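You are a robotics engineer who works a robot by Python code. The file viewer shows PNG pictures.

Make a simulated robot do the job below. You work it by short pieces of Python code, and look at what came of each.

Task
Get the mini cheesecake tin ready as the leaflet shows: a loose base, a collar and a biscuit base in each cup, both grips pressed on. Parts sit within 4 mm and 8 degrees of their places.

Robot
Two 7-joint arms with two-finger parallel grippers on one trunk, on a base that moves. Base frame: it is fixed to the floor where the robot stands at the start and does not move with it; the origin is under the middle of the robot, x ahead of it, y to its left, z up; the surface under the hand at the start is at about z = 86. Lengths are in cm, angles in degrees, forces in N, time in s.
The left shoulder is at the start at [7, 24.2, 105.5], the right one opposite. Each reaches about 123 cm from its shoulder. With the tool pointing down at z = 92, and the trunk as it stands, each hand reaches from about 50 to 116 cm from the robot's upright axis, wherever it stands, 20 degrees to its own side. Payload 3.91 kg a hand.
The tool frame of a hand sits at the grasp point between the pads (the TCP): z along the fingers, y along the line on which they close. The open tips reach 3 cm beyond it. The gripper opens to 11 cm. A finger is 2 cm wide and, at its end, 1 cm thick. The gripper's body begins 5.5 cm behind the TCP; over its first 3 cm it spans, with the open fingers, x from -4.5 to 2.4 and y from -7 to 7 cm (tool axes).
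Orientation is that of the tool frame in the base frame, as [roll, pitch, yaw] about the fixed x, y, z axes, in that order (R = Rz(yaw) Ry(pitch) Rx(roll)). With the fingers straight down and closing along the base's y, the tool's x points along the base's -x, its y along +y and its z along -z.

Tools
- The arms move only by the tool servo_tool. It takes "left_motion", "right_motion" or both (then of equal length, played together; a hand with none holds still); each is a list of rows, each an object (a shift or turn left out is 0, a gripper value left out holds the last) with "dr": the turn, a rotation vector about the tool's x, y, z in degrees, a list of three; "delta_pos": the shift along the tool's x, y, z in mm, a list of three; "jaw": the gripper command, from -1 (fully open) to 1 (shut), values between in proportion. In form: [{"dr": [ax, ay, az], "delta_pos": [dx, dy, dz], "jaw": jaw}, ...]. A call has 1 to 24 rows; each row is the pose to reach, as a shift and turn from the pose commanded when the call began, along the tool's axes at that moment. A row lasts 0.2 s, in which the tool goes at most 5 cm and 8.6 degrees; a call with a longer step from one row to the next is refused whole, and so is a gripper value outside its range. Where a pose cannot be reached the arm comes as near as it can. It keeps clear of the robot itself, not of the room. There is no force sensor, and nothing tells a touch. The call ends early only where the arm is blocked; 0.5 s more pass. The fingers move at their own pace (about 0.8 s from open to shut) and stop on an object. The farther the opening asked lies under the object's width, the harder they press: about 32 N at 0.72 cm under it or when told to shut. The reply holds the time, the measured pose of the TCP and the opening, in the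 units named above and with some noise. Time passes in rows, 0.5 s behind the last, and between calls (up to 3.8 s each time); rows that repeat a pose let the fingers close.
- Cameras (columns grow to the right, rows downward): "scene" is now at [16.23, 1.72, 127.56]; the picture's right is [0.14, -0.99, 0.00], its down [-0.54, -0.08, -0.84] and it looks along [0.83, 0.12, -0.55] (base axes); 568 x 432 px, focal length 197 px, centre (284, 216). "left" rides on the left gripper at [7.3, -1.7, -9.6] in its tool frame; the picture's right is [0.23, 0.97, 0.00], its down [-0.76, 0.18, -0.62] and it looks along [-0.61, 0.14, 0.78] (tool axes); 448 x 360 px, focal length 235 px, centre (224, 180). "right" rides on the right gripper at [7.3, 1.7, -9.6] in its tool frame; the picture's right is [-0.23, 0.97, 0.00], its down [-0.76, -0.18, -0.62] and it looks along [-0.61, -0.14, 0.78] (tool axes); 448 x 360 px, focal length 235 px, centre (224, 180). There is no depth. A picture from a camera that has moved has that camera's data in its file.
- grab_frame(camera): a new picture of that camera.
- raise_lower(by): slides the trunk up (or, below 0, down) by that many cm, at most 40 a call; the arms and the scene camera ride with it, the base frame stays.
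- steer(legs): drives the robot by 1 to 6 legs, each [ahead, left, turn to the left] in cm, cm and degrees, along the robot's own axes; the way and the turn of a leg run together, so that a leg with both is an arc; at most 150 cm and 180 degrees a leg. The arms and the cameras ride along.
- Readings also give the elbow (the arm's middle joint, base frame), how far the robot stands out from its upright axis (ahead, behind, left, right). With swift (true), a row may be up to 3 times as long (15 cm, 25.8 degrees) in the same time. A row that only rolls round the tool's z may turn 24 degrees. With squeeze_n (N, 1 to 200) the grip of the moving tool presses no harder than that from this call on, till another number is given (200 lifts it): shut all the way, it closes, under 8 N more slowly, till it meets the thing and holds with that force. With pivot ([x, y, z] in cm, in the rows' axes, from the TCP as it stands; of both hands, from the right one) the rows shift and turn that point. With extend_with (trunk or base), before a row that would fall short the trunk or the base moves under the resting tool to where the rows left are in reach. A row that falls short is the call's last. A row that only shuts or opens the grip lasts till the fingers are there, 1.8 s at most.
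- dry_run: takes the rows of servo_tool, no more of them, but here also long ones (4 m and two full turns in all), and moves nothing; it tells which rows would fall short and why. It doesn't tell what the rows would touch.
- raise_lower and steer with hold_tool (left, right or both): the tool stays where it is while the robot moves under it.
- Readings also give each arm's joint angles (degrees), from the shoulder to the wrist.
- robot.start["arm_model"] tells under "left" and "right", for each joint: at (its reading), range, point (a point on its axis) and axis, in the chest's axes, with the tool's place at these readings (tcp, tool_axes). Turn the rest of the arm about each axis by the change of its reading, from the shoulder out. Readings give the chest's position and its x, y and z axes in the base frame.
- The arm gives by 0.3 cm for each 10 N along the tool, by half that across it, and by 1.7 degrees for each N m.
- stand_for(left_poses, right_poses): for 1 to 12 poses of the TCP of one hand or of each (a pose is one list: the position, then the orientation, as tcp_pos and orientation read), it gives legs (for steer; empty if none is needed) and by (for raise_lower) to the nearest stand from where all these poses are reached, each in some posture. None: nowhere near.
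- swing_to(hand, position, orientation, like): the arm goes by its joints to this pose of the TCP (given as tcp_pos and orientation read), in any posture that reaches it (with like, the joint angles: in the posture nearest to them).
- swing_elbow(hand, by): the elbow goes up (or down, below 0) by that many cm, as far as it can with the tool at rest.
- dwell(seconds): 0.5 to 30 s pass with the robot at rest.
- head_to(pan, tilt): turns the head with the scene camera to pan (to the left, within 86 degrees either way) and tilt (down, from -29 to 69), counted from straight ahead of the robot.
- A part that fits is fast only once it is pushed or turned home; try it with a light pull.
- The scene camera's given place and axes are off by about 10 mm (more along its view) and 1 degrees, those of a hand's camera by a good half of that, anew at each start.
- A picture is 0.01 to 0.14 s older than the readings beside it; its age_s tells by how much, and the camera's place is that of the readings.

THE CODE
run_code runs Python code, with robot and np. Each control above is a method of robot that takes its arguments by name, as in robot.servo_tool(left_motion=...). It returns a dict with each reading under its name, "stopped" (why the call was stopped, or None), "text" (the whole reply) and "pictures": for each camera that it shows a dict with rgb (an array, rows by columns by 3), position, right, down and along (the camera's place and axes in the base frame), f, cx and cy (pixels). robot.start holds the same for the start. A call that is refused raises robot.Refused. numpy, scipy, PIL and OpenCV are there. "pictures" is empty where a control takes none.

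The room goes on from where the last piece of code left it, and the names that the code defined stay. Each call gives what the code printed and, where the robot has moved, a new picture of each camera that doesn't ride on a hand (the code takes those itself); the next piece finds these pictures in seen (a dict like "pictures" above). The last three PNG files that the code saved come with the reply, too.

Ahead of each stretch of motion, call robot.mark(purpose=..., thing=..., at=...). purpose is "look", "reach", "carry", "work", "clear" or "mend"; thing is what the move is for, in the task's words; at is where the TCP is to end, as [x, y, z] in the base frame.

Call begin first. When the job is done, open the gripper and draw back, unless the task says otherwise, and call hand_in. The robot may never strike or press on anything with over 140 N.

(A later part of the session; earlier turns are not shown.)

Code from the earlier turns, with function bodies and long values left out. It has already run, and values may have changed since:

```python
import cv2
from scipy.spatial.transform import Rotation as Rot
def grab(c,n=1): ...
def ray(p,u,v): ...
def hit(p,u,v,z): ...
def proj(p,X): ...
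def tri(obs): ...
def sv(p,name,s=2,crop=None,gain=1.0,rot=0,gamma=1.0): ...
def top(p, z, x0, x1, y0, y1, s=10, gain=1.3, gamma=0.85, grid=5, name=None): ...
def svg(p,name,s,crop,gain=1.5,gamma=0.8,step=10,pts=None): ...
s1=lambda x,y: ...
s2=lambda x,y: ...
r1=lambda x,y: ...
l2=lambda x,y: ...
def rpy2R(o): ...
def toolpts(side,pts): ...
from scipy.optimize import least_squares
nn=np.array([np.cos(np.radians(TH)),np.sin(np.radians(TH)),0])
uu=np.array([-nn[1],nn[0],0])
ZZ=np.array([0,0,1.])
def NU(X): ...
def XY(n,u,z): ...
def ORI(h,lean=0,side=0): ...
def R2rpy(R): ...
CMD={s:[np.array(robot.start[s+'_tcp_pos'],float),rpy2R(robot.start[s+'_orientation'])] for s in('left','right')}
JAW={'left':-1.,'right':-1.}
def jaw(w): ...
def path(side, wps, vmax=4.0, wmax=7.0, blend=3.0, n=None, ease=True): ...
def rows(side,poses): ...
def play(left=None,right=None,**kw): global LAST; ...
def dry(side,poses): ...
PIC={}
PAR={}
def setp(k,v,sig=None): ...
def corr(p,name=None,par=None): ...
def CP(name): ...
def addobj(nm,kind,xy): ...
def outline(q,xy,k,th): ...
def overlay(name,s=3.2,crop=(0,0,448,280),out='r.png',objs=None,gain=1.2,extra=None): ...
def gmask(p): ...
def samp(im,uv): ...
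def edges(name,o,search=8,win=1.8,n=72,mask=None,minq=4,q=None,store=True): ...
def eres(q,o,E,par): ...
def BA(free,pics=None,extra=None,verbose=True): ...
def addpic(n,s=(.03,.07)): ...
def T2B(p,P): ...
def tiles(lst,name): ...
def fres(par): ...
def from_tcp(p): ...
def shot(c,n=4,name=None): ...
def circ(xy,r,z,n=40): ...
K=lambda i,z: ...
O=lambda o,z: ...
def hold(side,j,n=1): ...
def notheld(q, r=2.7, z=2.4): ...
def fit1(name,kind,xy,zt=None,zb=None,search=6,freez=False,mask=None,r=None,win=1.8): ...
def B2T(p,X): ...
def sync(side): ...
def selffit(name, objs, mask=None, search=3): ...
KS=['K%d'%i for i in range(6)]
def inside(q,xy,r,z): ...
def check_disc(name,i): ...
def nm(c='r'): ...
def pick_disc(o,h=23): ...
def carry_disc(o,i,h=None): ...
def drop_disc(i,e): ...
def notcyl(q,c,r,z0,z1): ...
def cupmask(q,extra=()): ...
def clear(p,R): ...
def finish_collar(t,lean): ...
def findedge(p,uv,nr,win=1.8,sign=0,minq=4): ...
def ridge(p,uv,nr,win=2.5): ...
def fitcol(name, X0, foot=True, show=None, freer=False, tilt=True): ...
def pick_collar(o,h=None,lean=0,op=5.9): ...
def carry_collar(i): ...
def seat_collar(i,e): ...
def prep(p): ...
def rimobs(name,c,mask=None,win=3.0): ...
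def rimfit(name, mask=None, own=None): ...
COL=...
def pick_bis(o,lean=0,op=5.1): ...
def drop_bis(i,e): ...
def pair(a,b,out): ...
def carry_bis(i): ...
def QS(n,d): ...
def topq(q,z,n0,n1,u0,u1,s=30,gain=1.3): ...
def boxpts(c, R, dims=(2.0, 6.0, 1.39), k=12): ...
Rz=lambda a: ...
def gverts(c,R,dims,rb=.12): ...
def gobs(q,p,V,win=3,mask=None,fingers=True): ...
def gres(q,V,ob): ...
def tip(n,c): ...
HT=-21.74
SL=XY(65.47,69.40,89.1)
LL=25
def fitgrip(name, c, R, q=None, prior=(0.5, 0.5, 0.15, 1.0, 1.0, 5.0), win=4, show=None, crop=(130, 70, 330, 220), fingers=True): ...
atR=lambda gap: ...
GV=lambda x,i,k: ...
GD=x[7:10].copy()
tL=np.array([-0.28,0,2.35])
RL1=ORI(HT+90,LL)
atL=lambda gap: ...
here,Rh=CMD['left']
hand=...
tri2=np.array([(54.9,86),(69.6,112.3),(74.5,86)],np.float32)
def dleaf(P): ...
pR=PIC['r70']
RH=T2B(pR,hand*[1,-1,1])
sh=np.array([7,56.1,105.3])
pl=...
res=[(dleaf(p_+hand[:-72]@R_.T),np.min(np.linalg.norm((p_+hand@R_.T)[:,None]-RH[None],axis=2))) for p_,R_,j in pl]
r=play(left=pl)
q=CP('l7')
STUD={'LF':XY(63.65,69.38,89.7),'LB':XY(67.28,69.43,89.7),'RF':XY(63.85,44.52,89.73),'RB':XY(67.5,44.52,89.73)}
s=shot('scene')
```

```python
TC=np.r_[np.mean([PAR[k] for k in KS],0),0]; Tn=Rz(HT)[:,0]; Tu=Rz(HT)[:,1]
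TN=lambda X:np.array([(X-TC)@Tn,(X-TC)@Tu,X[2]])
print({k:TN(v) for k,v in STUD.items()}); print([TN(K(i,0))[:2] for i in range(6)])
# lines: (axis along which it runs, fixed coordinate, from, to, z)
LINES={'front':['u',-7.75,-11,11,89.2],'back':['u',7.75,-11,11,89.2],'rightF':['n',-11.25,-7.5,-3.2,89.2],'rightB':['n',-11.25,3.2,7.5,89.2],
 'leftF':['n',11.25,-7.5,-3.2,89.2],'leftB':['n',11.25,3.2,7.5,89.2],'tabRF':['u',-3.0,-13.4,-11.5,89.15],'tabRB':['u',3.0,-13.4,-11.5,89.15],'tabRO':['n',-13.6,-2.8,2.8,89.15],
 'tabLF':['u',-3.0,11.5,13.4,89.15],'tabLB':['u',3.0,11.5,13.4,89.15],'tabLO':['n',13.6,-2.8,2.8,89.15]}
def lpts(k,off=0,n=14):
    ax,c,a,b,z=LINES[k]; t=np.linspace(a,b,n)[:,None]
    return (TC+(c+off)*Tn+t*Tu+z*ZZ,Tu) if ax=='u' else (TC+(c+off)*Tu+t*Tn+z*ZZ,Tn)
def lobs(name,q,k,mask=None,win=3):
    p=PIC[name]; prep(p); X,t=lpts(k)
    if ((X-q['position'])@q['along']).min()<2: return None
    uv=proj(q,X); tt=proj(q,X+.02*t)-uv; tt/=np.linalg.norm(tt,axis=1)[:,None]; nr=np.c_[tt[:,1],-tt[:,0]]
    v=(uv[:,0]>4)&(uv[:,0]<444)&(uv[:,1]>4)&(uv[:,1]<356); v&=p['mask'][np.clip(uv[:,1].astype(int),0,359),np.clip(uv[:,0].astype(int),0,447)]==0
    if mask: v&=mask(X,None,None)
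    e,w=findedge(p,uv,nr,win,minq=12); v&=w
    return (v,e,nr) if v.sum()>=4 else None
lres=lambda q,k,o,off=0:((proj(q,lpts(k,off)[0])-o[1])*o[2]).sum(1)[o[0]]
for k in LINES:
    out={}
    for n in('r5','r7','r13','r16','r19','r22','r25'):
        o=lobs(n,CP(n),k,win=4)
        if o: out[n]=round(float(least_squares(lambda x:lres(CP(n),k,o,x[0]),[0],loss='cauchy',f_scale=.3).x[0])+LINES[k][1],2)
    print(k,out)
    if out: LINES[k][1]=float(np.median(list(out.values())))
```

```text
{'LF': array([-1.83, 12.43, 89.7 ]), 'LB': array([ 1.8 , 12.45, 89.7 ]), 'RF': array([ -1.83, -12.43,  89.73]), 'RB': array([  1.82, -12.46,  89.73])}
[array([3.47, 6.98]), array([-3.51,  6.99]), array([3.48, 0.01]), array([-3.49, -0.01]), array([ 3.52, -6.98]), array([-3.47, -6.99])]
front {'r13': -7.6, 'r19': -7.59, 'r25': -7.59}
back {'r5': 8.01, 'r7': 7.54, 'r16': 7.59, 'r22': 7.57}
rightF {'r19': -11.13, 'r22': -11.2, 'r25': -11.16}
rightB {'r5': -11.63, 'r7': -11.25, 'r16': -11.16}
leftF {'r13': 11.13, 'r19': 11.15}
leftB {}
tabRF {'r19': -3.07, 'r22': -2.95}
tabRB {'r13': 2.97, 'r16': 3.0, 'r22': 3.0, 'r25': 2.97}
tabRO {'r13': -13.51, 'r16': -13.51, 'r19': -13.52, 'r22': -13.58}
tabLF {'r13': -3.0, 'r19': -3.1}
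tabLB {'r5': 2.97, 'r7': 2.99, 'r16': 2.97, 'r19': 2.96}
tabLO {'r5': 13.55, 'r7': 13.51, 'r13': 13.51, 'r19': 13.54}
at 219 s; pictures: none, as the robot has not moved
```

```python
for k,v in dict(front=-7.58,back=7.58,rightF=-11.15,rightB=-11.15,leftF=11.15,leftB=11.15,tabRF=-2.98,tabRB=2.98,tabRO=-13.53,tabLF=-2.98,tabLB=2.98,tabLO=13.53).items(): LINES[k][1]=v
SL=TC+12.44*Tu+89.15*ZZ; SR=TC-12.44*Tu+89.15*ZZ
def moved(q,x):
    q2=dict(q); Rm=Rot.from_rotvec(x[3:6],degrees=True).as_matrix(); c=q['tcp']
    q2['position']=c+x[:3]+Rm@(q['position']-c); q2['tcp']=c+x[:3]; q2['Rt']=Rm@q['Rt']
    for k in('right','down','along'): q2[k]=Rm@q[k]
    return q2
def tinfit(name,lines,cups,rims,occl=None,show=None):
    q0=CP(name); p=PIC[name]; x=np.zeros(6+2*len(rims))
    for it in range(4):
        q=moved(q0,x); cm=cupmask(q,[occl] if occl else [])
        Lo={k:lobs(name,q,k,cm,4 if it==0 else 2) for k in lines}; Lo={k:o for k,o in Lo.items() if o}
        Co={}
        for i in cups:
            ms=[notcyl(q,COL[j],2.48,88.9 if j==i else 89.2,91.4) for j in COL]+([occl] if occl else [])
            E=edges(name,'K%d'%i,search=0,win=3 if it==0 else 1.5,n=144,q=q,store=False,mask=lambda X,f,th:np.all([m(X,f,th) for m in ms],axis=0),minq=6)
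            if not isinstance(E,int): Co[i]=E
        rc=lambda j,i,x:COL[i]+np.r_[x[6+2*j:8+2*j],0]
        Ro={}
        for j,i in enumerate(rims):
            o=rimobs(name,rc(j,i,x)-x[:3],occl,4 if it==0 else 2.5)
            if o: Ro[(j,i)]=o
        def f(x):
            q=moved(q0,x)
            return np.concatenate([lres(q,k,o) for k,o in Lo.items()]+[eres(q,'K%d'%i,E,PAR)*.7 for i,E in Co.items()]+[.5*((proj(q,rc(j,i,x)+o[0])-o[1])*o[2]).sum(1) for (j,i),o in Ro.items()]+[x[:3]/.15*.8,x[3:6]/.25*.8,x[6:]/.06*.8])
        s=least_squares(f,x,loss='soft_l1',f_scale=.4); x=s.x
    q=moved(q0,x)
    print(name,'pose corr',x,'mad',round(np.median(abs(s.fun)),2),{k:(int(o[0].sum()),round(float(np.median(lres(q,k,o))),2)) for k,o in Lo.items()},{i:len(E['th']) for i,E in Co.items()})
    return q
def boxmask(q,c,R,g=.25):
    hull=cv2.convexHull(proj(q,gverts(c+[0,0,g/2],R,GD+g)).astype(np.float32))
    return lambda X,f,th:np.array([cv2.pointPolygonTest(hull,(float(a),float(b)),False)<0 for a,b in proj(q,X)])
def locate(name,side,t,show):
    p=PIC[name]; q=CP(name)
    Rrel=(ORI(0).T@Rz(90)) if side=='right' else ORI(0,LL).T
    c,R,x,m,k=fitgrip(name,T2B(p,t),p['Rt']@Rrel,prior=((.04,.5,.12,2,.5,.5) if side=='right' else (.5,.04,.12,.5,2,.5)))
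    t2=B2T(p,c); Rr=p['Rt'].T@R; print(side,'in hand',t2,'rot',x[3:],'mad',round(m,2),k)
    if side=='right': q=tinfit(name,['rightF','rightB','tabRF','tabRO','back','front'],[2,3,4,5],[2,3,4,5],boxmask(q,c,R))
    else: q=tinfit(name,['leftF','leftB','tabLF','tabLB','back','front'],[0,1],[0,1],boxmask(q,c,R))
    c=T2B(q,t2); R=q['Rt']@Rr; foot=c-R[:,2]*GD[2]; e=foot-(SR if side=='right' else SL)
    rot=Rot.from_matrix(R@Rz(HT+90).T).as_rotvec(degrees=True)
    print(side,'foot - seat (n,u,z)',np.array([e@Tn,e@Tu,e[2]]),'rot about n,u,z',np.array([rot@Tn,rot@Tu,rot[2]]))
    pts=[(a,b,(255,255,0)) for a,b in proj(q,boxpts(c,R,GD))]+[(a,b,(0,255,255)) for a,b in proj(q,np.concatenate([lpts(k)[0] for k in LINES if ('R' in k or 'right' in k)==(side=='right') and k not in('front','back')]+[circ((SR if side=='right' else SL)+s*1.82*Tn,.25,89.15,10) for s in(-1,1)]))]
    svg(q,show,6,(140,70,320,210),gain=1.7,pts=pts)
    return e,rot,t2,q
eR,rR,tR,qR=locate('r71','right',[-.07,0,2.25],'r.png')
eL,rL,tL2,qL=locate('l7','left',tL,'l.png')
```

```text
right in hand [0.07 0.01 2.04] rot [ 0.73 -0.06  0.01] mad 0.11 84
r71 pose corr [-0.06  0.09 -0.01  0.21 -0.18 -0.13  0.02 -0.05  0.02 -0.05 -0.02  0.02  0.01 -0.01] mad 0.18 {'rightF': (4, 0.35), 'tabRF': (14, 0.9)} {2: 47, 3: 37, 4: 46, 5: 56}
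right foot - seat (n,u,z) [-0.2  -0.04  1.44] rot about n,u,z [ 0.32  0.64 -0.47]
left in hand [-0.24  0.01  2.26] rot [0.01 0.02 0.02] mad 0.07 129
l7 pose corr [-0.   -0.2   0.04  0.05 -0.05  0.02 -0.01  0.    0.01  0.01] mad 0.13 {} {}
left foot - seat (n,u,z) [-0.11 -0.26  1.36] rot about n,u,z [ 0.25  0.16 -0.23]
at 219 s; pictures: r.png, l.png
```

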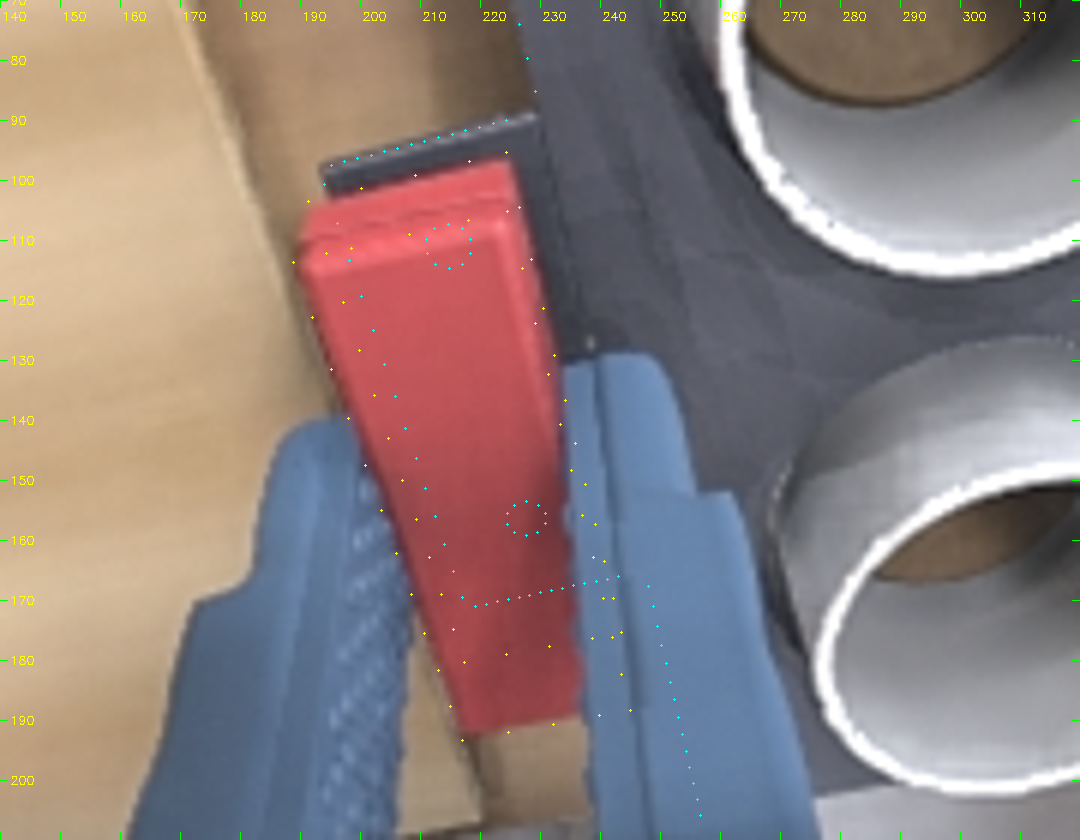

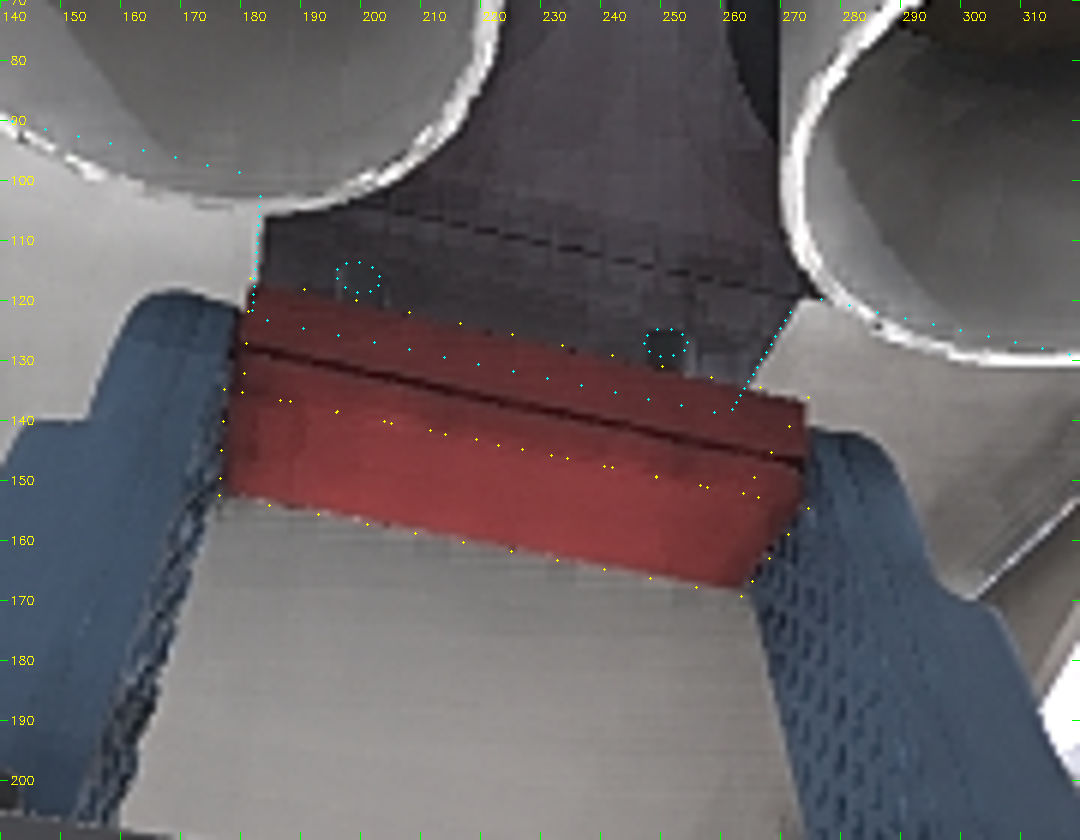

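```python
eR2=-.18*Tn-.04*Tu+1.40*ZZ; eL2=-.11*Tn-.22*Tu+1.33*ZZ
def twohand(dl,dr,fr,yl=0,yr=0):
    out={}
    for s,d,y in(('left',dl,yl),('right',dr,yr)):
        p0,R=CMD[s]; out[s]=[(p0+np.r_[d[:2]*min(1,f*2),d[2]*f],Rz(y*min(1,f*2))@R,JAW[s]) for f in fr]
    return play(left=out['left'],right=out['right'])
robot.mark(purpose='carry',thing='grips',at=(CMD['left'][0]-eL2).tolist())
r=twohand(-eL2+.78*ZZ,-eR2+.78*ZZ,(.4,.85,1),.2,.4)
shot('left',name='l8'); shot('right',name='r72')
eR,rR,tR,qR=locate('r72','right',[.04,0,2.12],'r.png')
eL,rL,tL2,qL=locate('l8','left',[-.27,0,2.32],'l.png')
```

```text
left t 219.8 pos [86.52, 38.34, 93.41] err [-0.04 -0.18  0.05] [0.22 0.01 0.08] open 5.96 q [100.9, 23.5, -98.5, 88.6, 80.9, -102.9, 131.2] stopped None
right t 219.8 pos [77.82, 16.42, 93.52] err [0.08 0.02 0.1 ] [-0.    0.   -0.26] open 1.93 q [94.1, 41.6, -86.4, 103.0, -86.1, 95.2, -96.7] stopped None
right in hand [ 0.05 -0.01  2.1 ] rot [-0.    0.06  0.07] mad 0.06 84
r72 pose corr [-0.09 -0.02 -0.08  0.07 -0.15 -0.21  0.01 -0.04  0.   -0.04 -0.03  0.03  0.    0.  ] mad 0.16 {'rightF': (4, 0.37), 'tabRF': (14, 0.78)} {2: 42, 3: 35, 4: 47, 5: 44}
right foot - seat (n,u,z) [0.05 0.03 0.79] rot about n,u,z [ 0.05 -0.12  0.01]
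left in hand [-0.25  0.02  2.29] rot [-0.02  0.37  0.08] mad 0.08 104
l8 pose corr [-0.03 -0.1  -0.14  0.34 -0.01  0.   -0.01  0.01  0.02  0.  ] mad 0.13 {} {}
left foot - seat (n,u,z) [ 0.1  -0.1   0.78] rot about n,u,z [0.15 0.19 0.37]
at 220 s; pictures: scene, r.png, l.png
```

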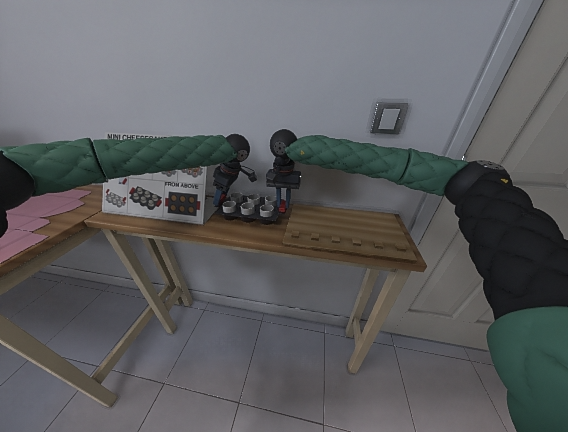

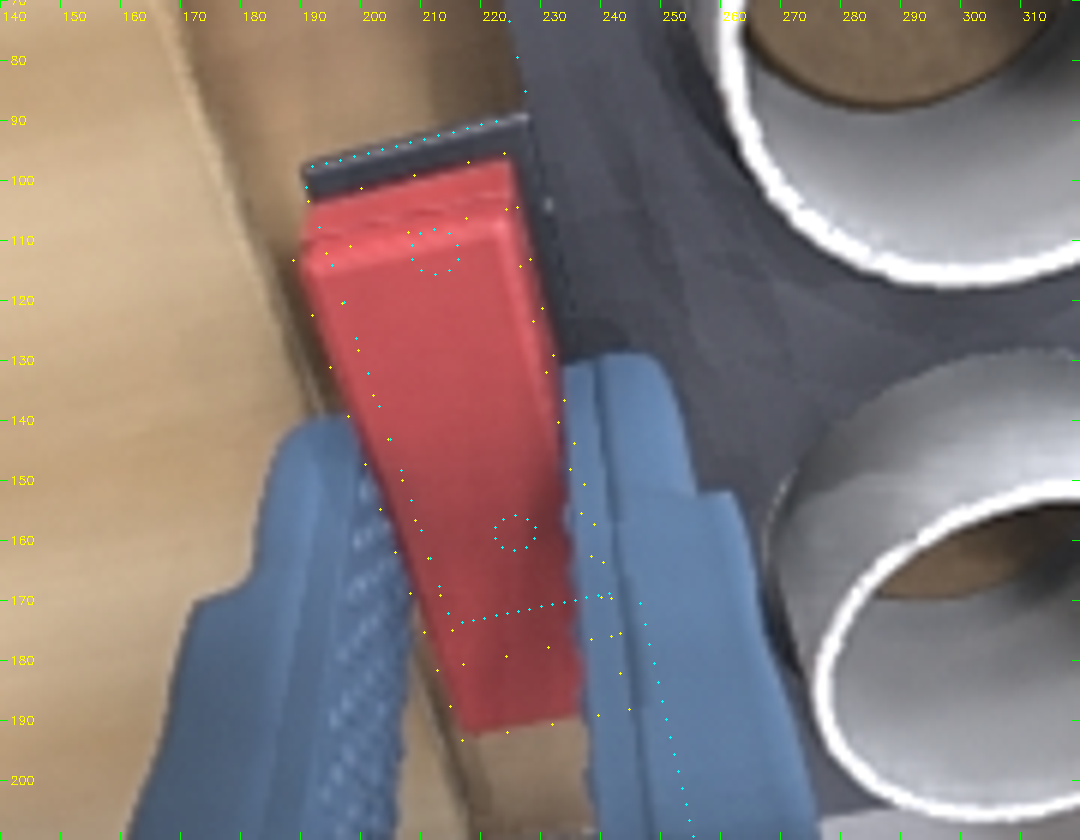

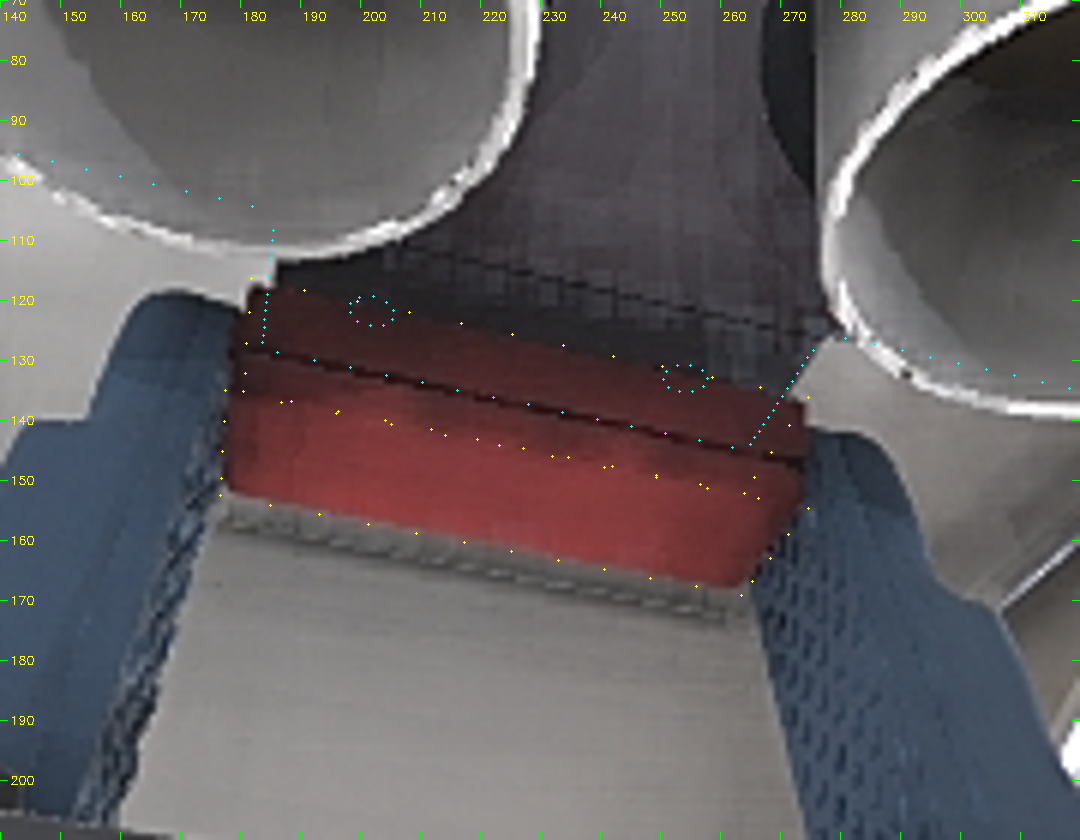

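```python
robot.mark(purpose='work',thing='grips',at=(CMD['left'][0]-[0,0,.8]).tolist())
r=twohand(-.08*Tn+.07*Tu-.8*ZZ,-.03*Tn-.02*Tu-.8*ZZ,(.2,.45,.7,.9,1),-.2,0)
shot('left',name='l9'); shot('right',name='r73')
eR,rR,tR,qR=locate('r73','right',[.04,0,2.12],'r.png')
eL,rL,tL2,qL=locate('l9','left',[-.27,0,2.32],'l.png')
```

```text
left t 221.3 pos [86.36, 38.56, 92.63] err [-0.15 -0.06  0.07] [ 0.07  0.17 -0.28] open 5.96 q [100.4, 23.7, -98.5, 88.9, 80.5, -102.5, 130.9] stopped None
right t 221.3 pos [77.71, 16.42, 92.66] err [0.   0.02 0.04] [-0.09  0.04 -0.26] open 1.93 q [93.7, 41.6, -86.7, 103.2, -86.6, 94.8, -96.6] stopped None
right in hand [ 0.01 -0.02  2.16] rot [-0.29  0.22  0.1 ] mad 0.13 84
r73 pose corr [-0.05  0.05  0.04  0.03 -0.16 -0.11  0.01 -0.03  0.   -0.04 -0.02  0.04  0.02 -0.  ] mad 0.2 {'rightF': (5, 0.38)} {2: 34, 3: 36, 4: 47, 5: 53}
right foot - seat (n,u,z) [ 0.01  0.04 -0.  ] rot about n,u,z [-0.23 -0.42  0.13]
left in hand [-0.26  0.01  2.28] rot [0.   1.03 0.14] mad 0.07 77
l9 pose corr [-0.01 -0.22 -0.06  0.3  -0.06  0.01 -0.03  0.01  0.03  0.  ] mad 0.14 {} {}
left foot - seat (n,u,z) [-0.05 -0.08  0.07] rot about n,u,z [-0.73  0.24 -0.12]
at 221 s; pictures: scene, r.png, l.png
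```

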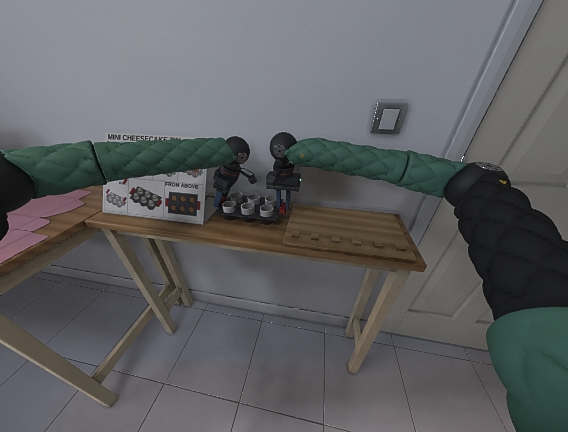

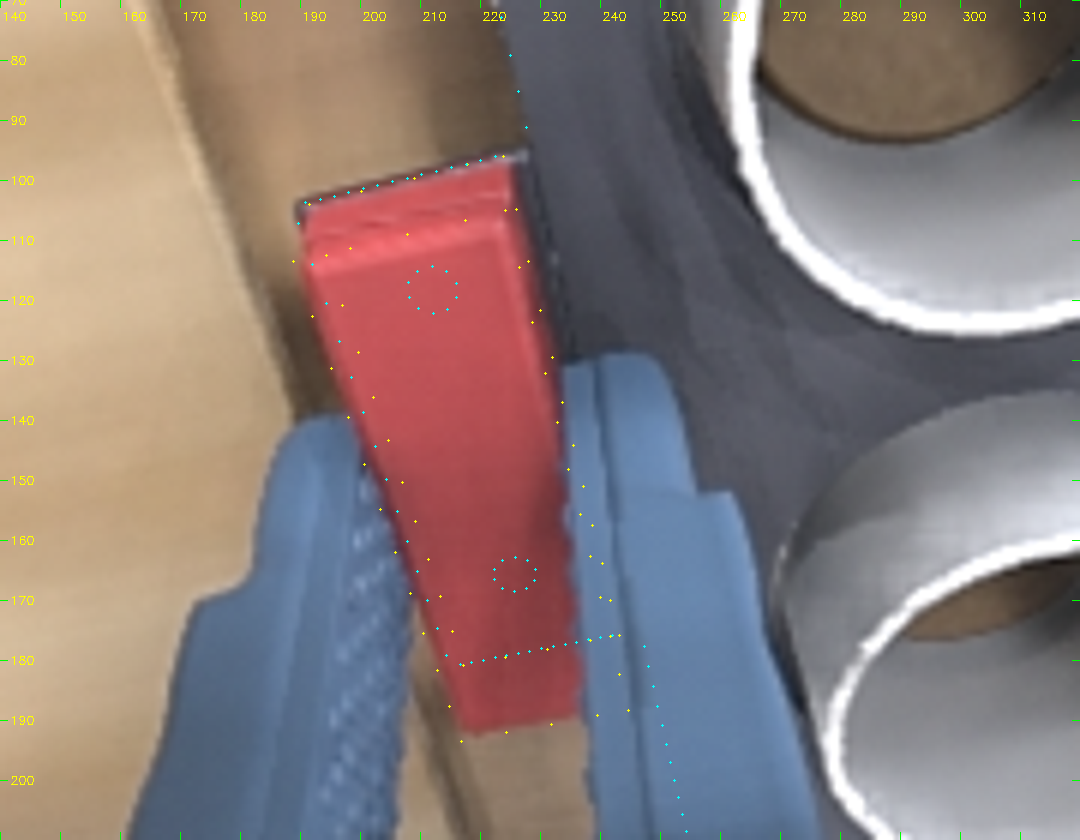

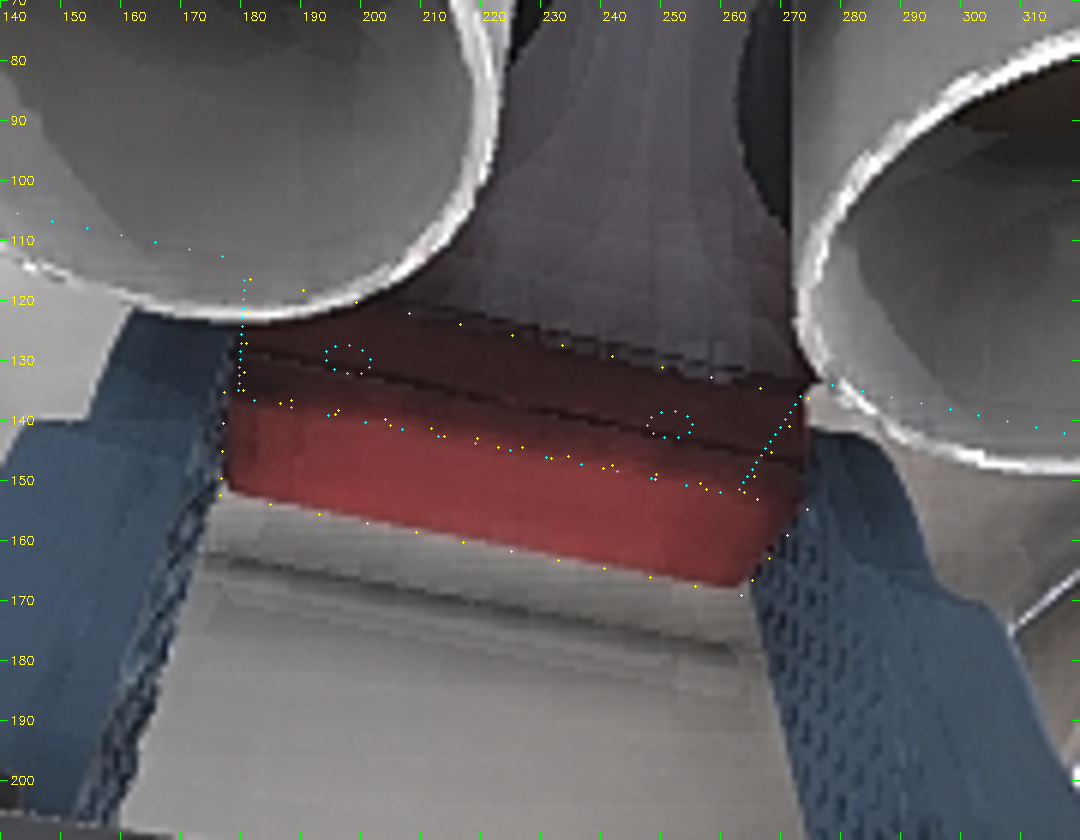

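```python
Z0={s:CMD[s][0].copy() for s in CMD}
robot.mark(purpose='work',thing='grips',at=(CMD['left'][0]-[0,0,.1]).tolist())
r=twohand(-.75*ZZ,-.7*ZZ,(.25,.5,.75,1,1))
shot('left',name='l10'); shot('right',name='r74')
eR,rR,tR,qR=locate('r74','right',[.04,0,2.12],'r.png')
eL,rL,tL2,qL=locate('l10','left',[-.27,0,2.32],'l.png')
```

```text
left t 222.4 pos [86.35, 38.56, 92.63] err [-0.16 -0.06  0.82] [ 0.09 -0.04 -0.16] open 5.96 q [100.1, 23.5, -98.5, 88.6, 80.2, -102.4, 130.8] stopped None
right t 222.4 pos [77.71, 16.41, 92.66] err [0.   0.01 0.74] [ 0.06 -0.13 -0.26] open 1.94 q [93.4, 41.5, -86.6, 102.8, -86.7, 94.7, -96.9] stopped None
right in hand [ 0.01 -0.02  2.16] rot [-0.39  0.23  0.11] mad 0.14 84
r74 pose corr [-0.05  0.05  0.04  0.01 -0.08 -0.15  0.02 -0.04  0.01 -0.05 -0.01  0.03  0.02 -0.01] mad 0.2 {'rightF': (5, 0.38)} {2: 34, 3: 36, 4: 47, 5: 52}
right foot - seat (n,u,z) [0.01 0.05 0.  ] rot about n,u,z [-0.09 -0.55  0.1 ]
left in hand [-0.26  0.01  2.29] rot [0.01 0.78 0.1 ] mad 0.06 80
l10 pose corr [-0.02 -0.21 -0.06  0.43 -0.05  0.01 -0.02  0.01  0.03  0.01] mad 0.16 {} {}
left foot - seat (n,u,z) [-0.07 -0.06  0.07] rot about n,u,z [-0.27  0.12 -0.04]
at 222 s; pictures: scene, r.png, l.png
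```

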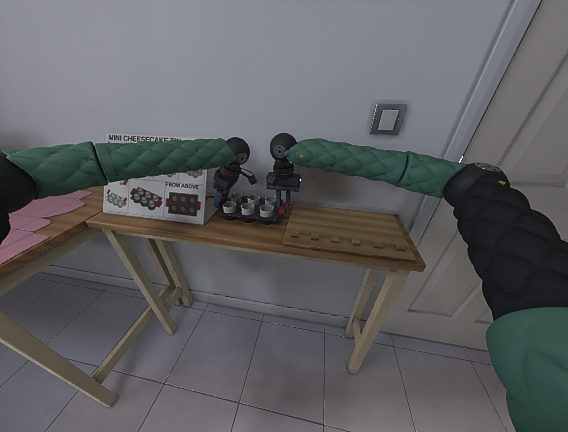

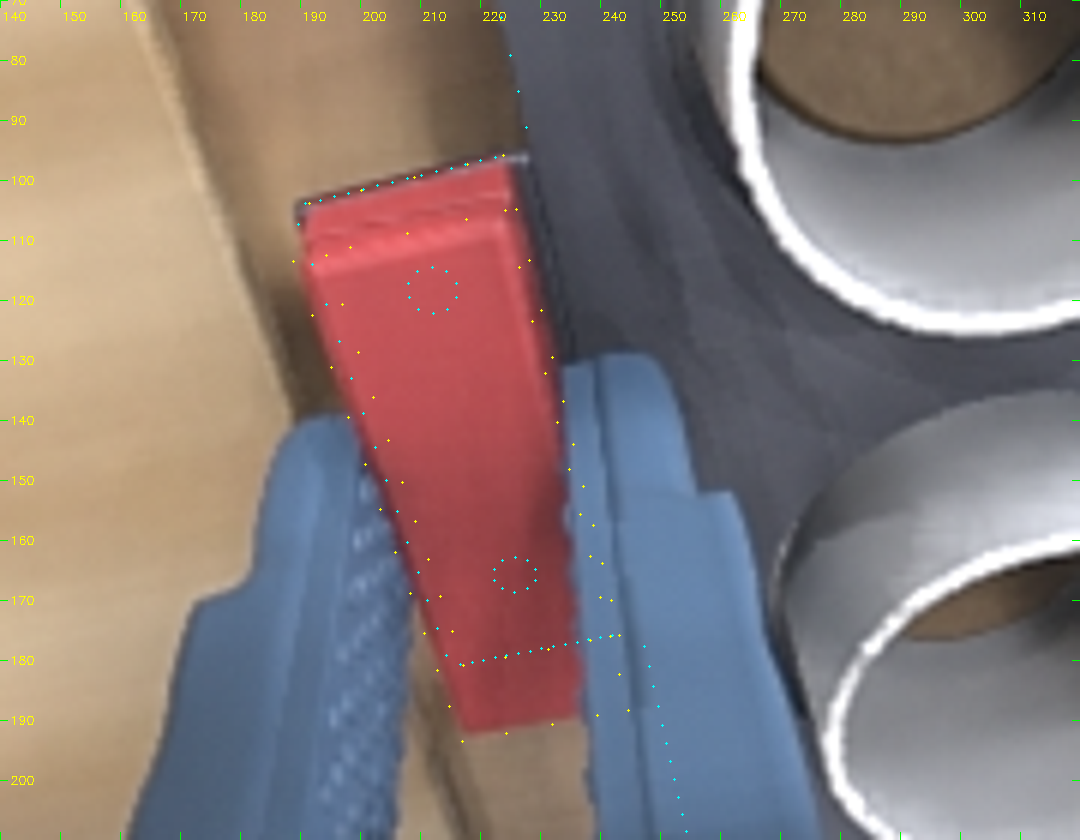

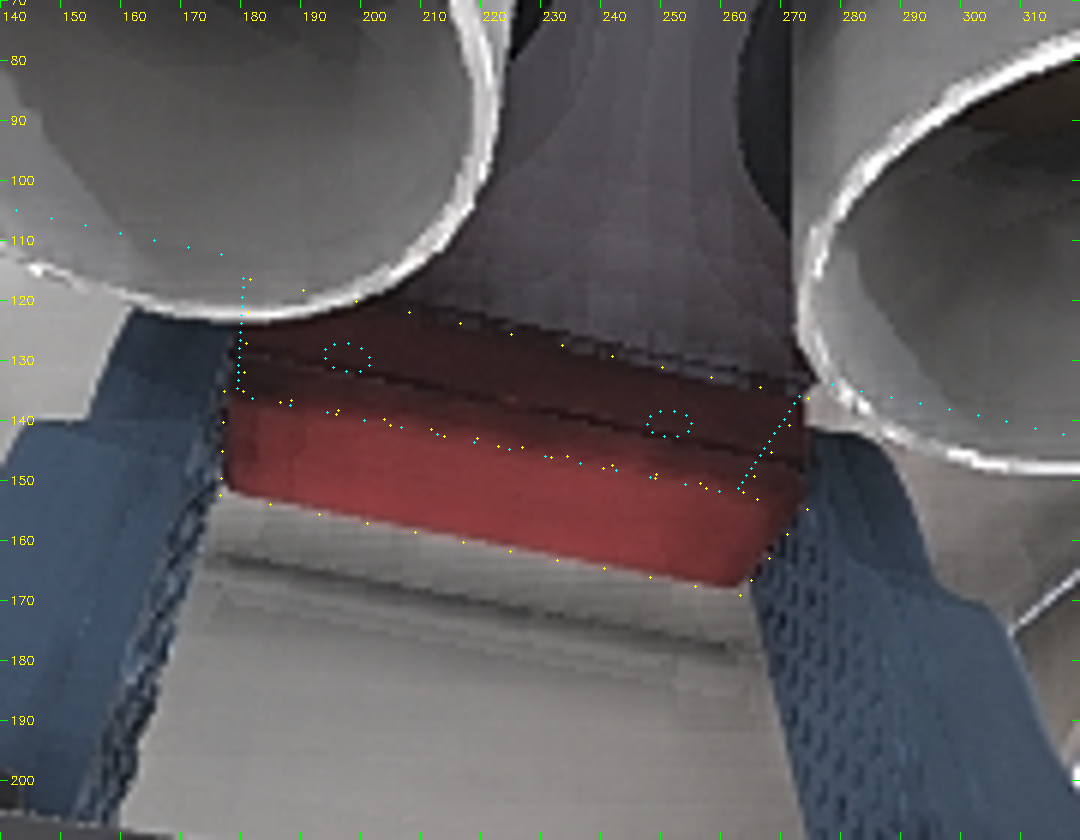

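```python
robot.mark(purpose='work',thing='grips',at=(Z0['left']+[0,0,.4]).tolist())
r=twohand(1.2*ZZ,1.12*ZZ,(.3,.6,.85,1))
shot('left',name='l11'); shot('right',name='r75')
eR,rR,tR,qR=locate('r75','right',[.04,0,2.12],'r.png')
eL,rL,tL2,qL=locate('l11','left',[-.27,0,2.32],'l.png')
def blend(a,b):
    A,B=PIC[a]['rgb'].mean(-1),PIC[b]['rgb'].mean(-1); im=np.stack([A,B,B],-1)[:240]
    return cv2.resize(np.clip(im*1.5,0,255).astype(np.uint8),None,fx=2.5,fy=2.5,interpolation=cv2.INTER_CUBIC)
tiles([[blend('r74','r75')],[blend('l10','l11')]],'d.png')
```

```text
left t 223.7 pos [86.35, 38.44, 92.95] err [-0.16 -0.18 -0.06] [-0.03 -0.08 -0.2 ] open 5.96 q [101.3, 23.7, -98.8, 89.2, 81.2, -102.4, 131.0] stopped None
right t 223.7 pos [77.86, 16.34, 92.78] err [ 0.15 -0.06 -0.26] [-0.32  0.02 -0.16] open 1.93 q [93.9, 41.6, -86.4, 103.2, -86.5, 95.3, -96.6] stopped None
right in hand [ 0.03 -0.02  2.15] rot [-0.65  0.24  0.13] mad 0.11 84
r75 pose corr [-0.21  0.13 -0.04  0.19 -0.15 -0.31  0.02 -0.05  0.02 -0.04 -0.    0.02  0.04 -0.01] mad 0.2 {'rightF': (5, 0.45), 'tabRF': (14, 0.14)} {2: 31, 3: 37, 4: 48, 5: 46}
right foot - seat (n,u,z) [-0.    0.04  0.05] rot about n,u,z [-0.3  -0.82  0.06]
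left in hand [-0.2   0.02  2.22] rot [0.07 0.04 0.01] mad 0.06 85
l11 pose corr [-0.05 -0.07  0.02  0.2  -0.   -0.02 -0.01  0.02  0.01 -0.01] mad 0.13 {} {}
left foot - seat (n,u,z) [-0.1  -0.14  0.51] rot about n,u,z [ 0.14  0.06 -0.22]
at 224 s; pictures: scene, r.png, l.png, d.png
```

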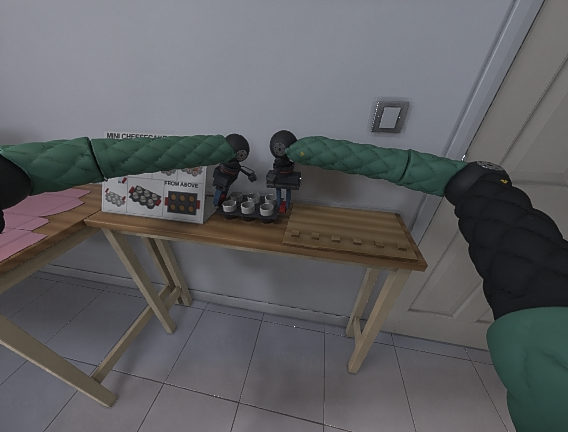

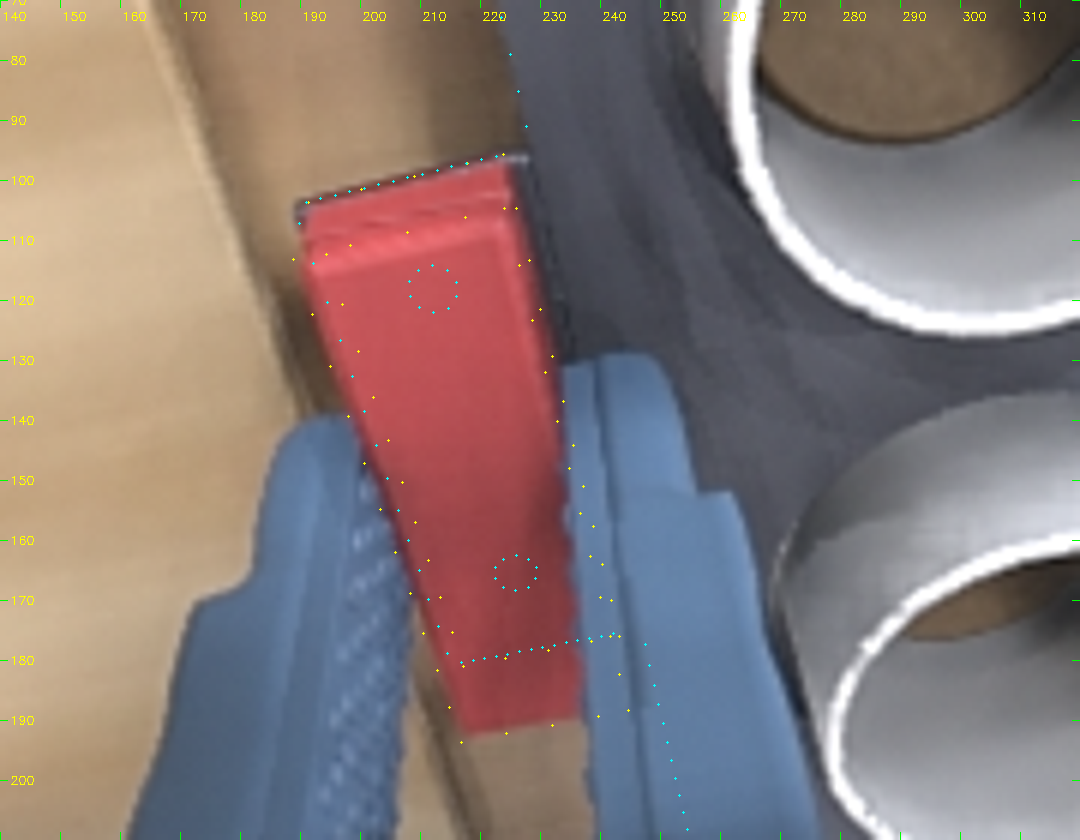

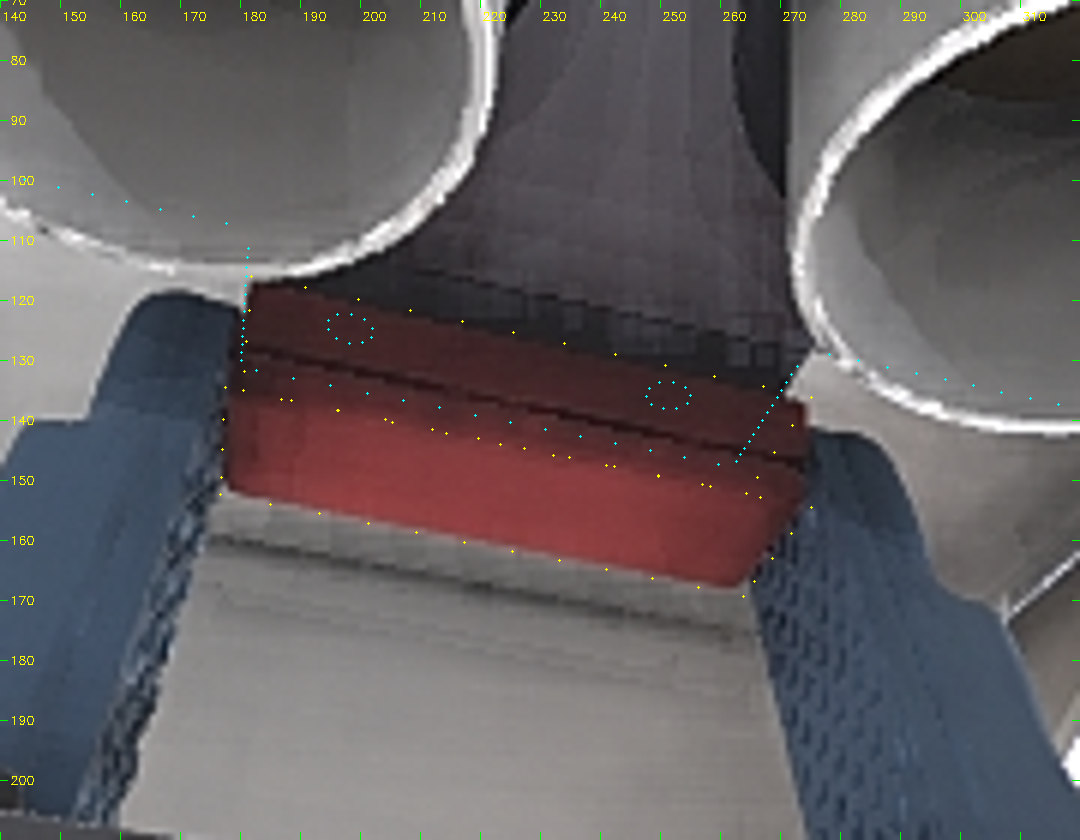

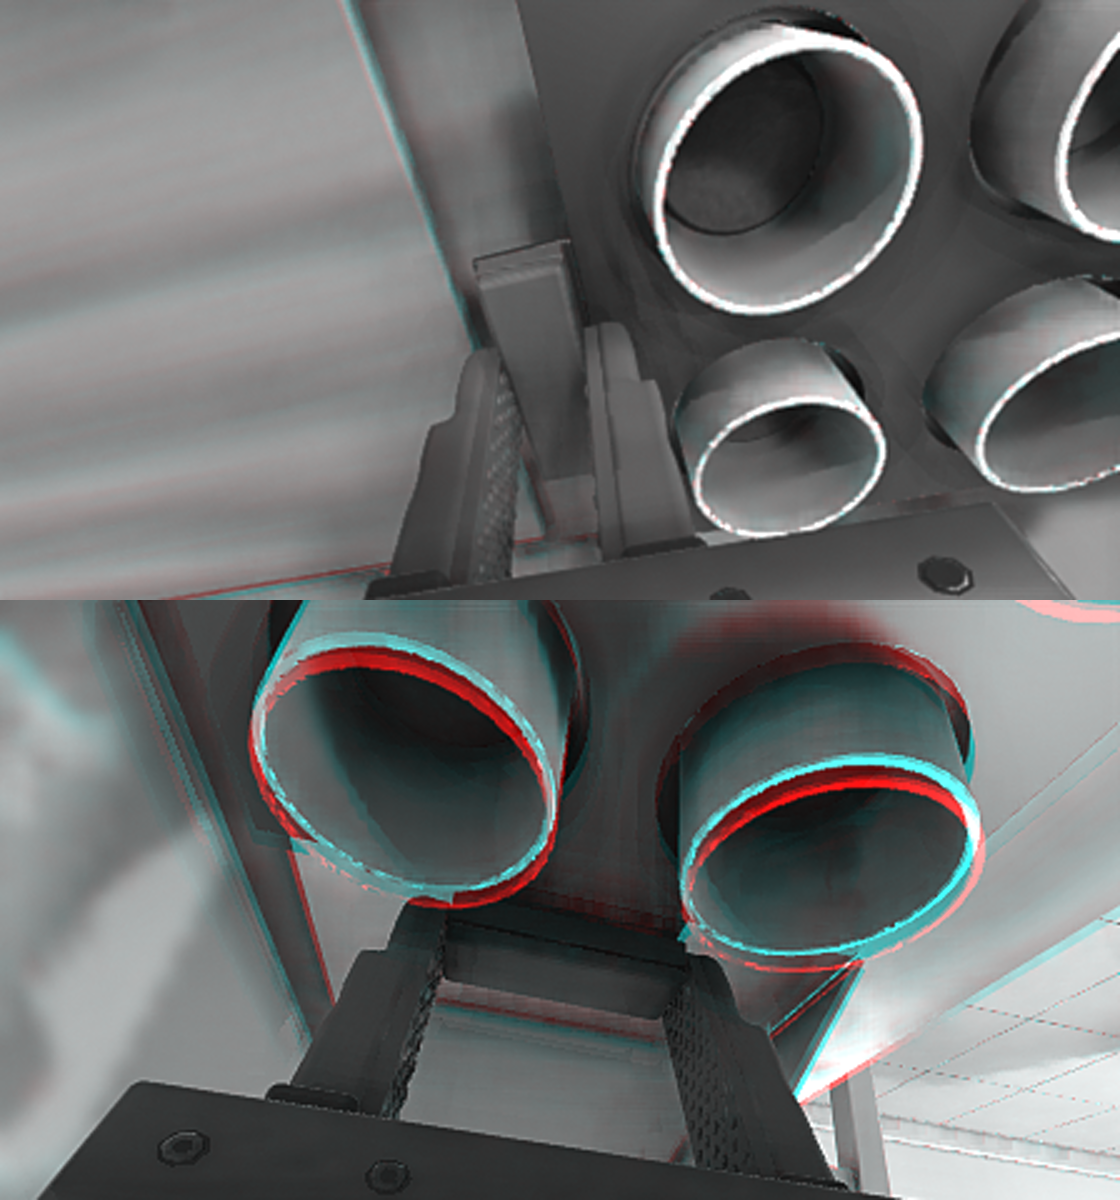

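```python
def blend2(a,b,crop=(0,0,448,240),s=2.5,g=1.5):
    A,B=PIC[a]['rgb'].mean(-1),PIC[b]['rgb'].mean(-1); im=np.stack([A,B,B],-1)[crop[1]:crop[3],crop[0]:crop[2]]
    return cv2.resize(np.clip(im*g,0,255).astype(np.uint8),None,fx=s,fy=s,interpolation=cv2.INTER_CUBIC)
tiles([[blend2('l5','l6',s=3)]],'d.png')
for n in('l5','l6','l7','l8','l9','l10','l11'):
    p=PIC[n]
    out=[]
    for tz in(2.1,2.5):
        t=np.array([-.26-(tz-2.28)*.56,0,tz])
        c,R,x,m,k=fitgrip(n,T2B(p,t),p['Rt']@ORI(0,LL).T,prior=(1,.3,1,.3,.3,.5),fingers=False); out+=[B2T(p,c),x[3:],round(m,2),k]
    print(n,*out)
tiles([[svg(PIC[n],'t.tmp.bmp',10,c,gain=2.2,gamma=.7,step=10) for c in((160,105,220,165),(235,110,295,170))] for n in('l10','l7')],'l.png')
```

```text
l5 [-0.32 -0.01  2.42] [-0.15 -0.05  0.12] 0.07 156 [-0.32 -0.01  2.42] [-0.15 -0.05  0.12] 0.07 156
l6 [-0.24  0.02  2.27] [-0.06  0.04  0.01] 0.06 157 [-0.24  0.02  2.27] [-0.06  0.04  0.01] 0.06 157
l7 [-0.24  0.01  2.27] [-0.01 -0.01  0.02] 0.09 157 [-0.24  0.01  2.27] [-0.01 -0.01  0.02] 0.09 157
l8 [-0.26  0.01  2.3 ] [-0.01  0.04  0.15] 0.1 130 [-0.26  0.01  2.3 ] [-0.01  0.04  0.15] 0.1 130
l9 [-0.25  0.02  2.29] [-0.01  0.03  0.1 ] 0.08 98 [-0.25  0.02  2.3 ] [-0.01  0.03  0.1 ] 0.08 98
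l10 [-0.27  0.01  2.32] [-0.    0.02  0.05] 0.07 98 [-0.27  0.01  2.32] [-0.    0.02  0.05] 0.07 98
l11 [-0.22  0.01  2.25] [ 0.02 -0.02 -0.04] 0.09 109 [-0.22  0.01  2.25] [ 0.02 -0.02 -0.04] 0.1 109
at 224 s; pictures: d.png, l.png
```

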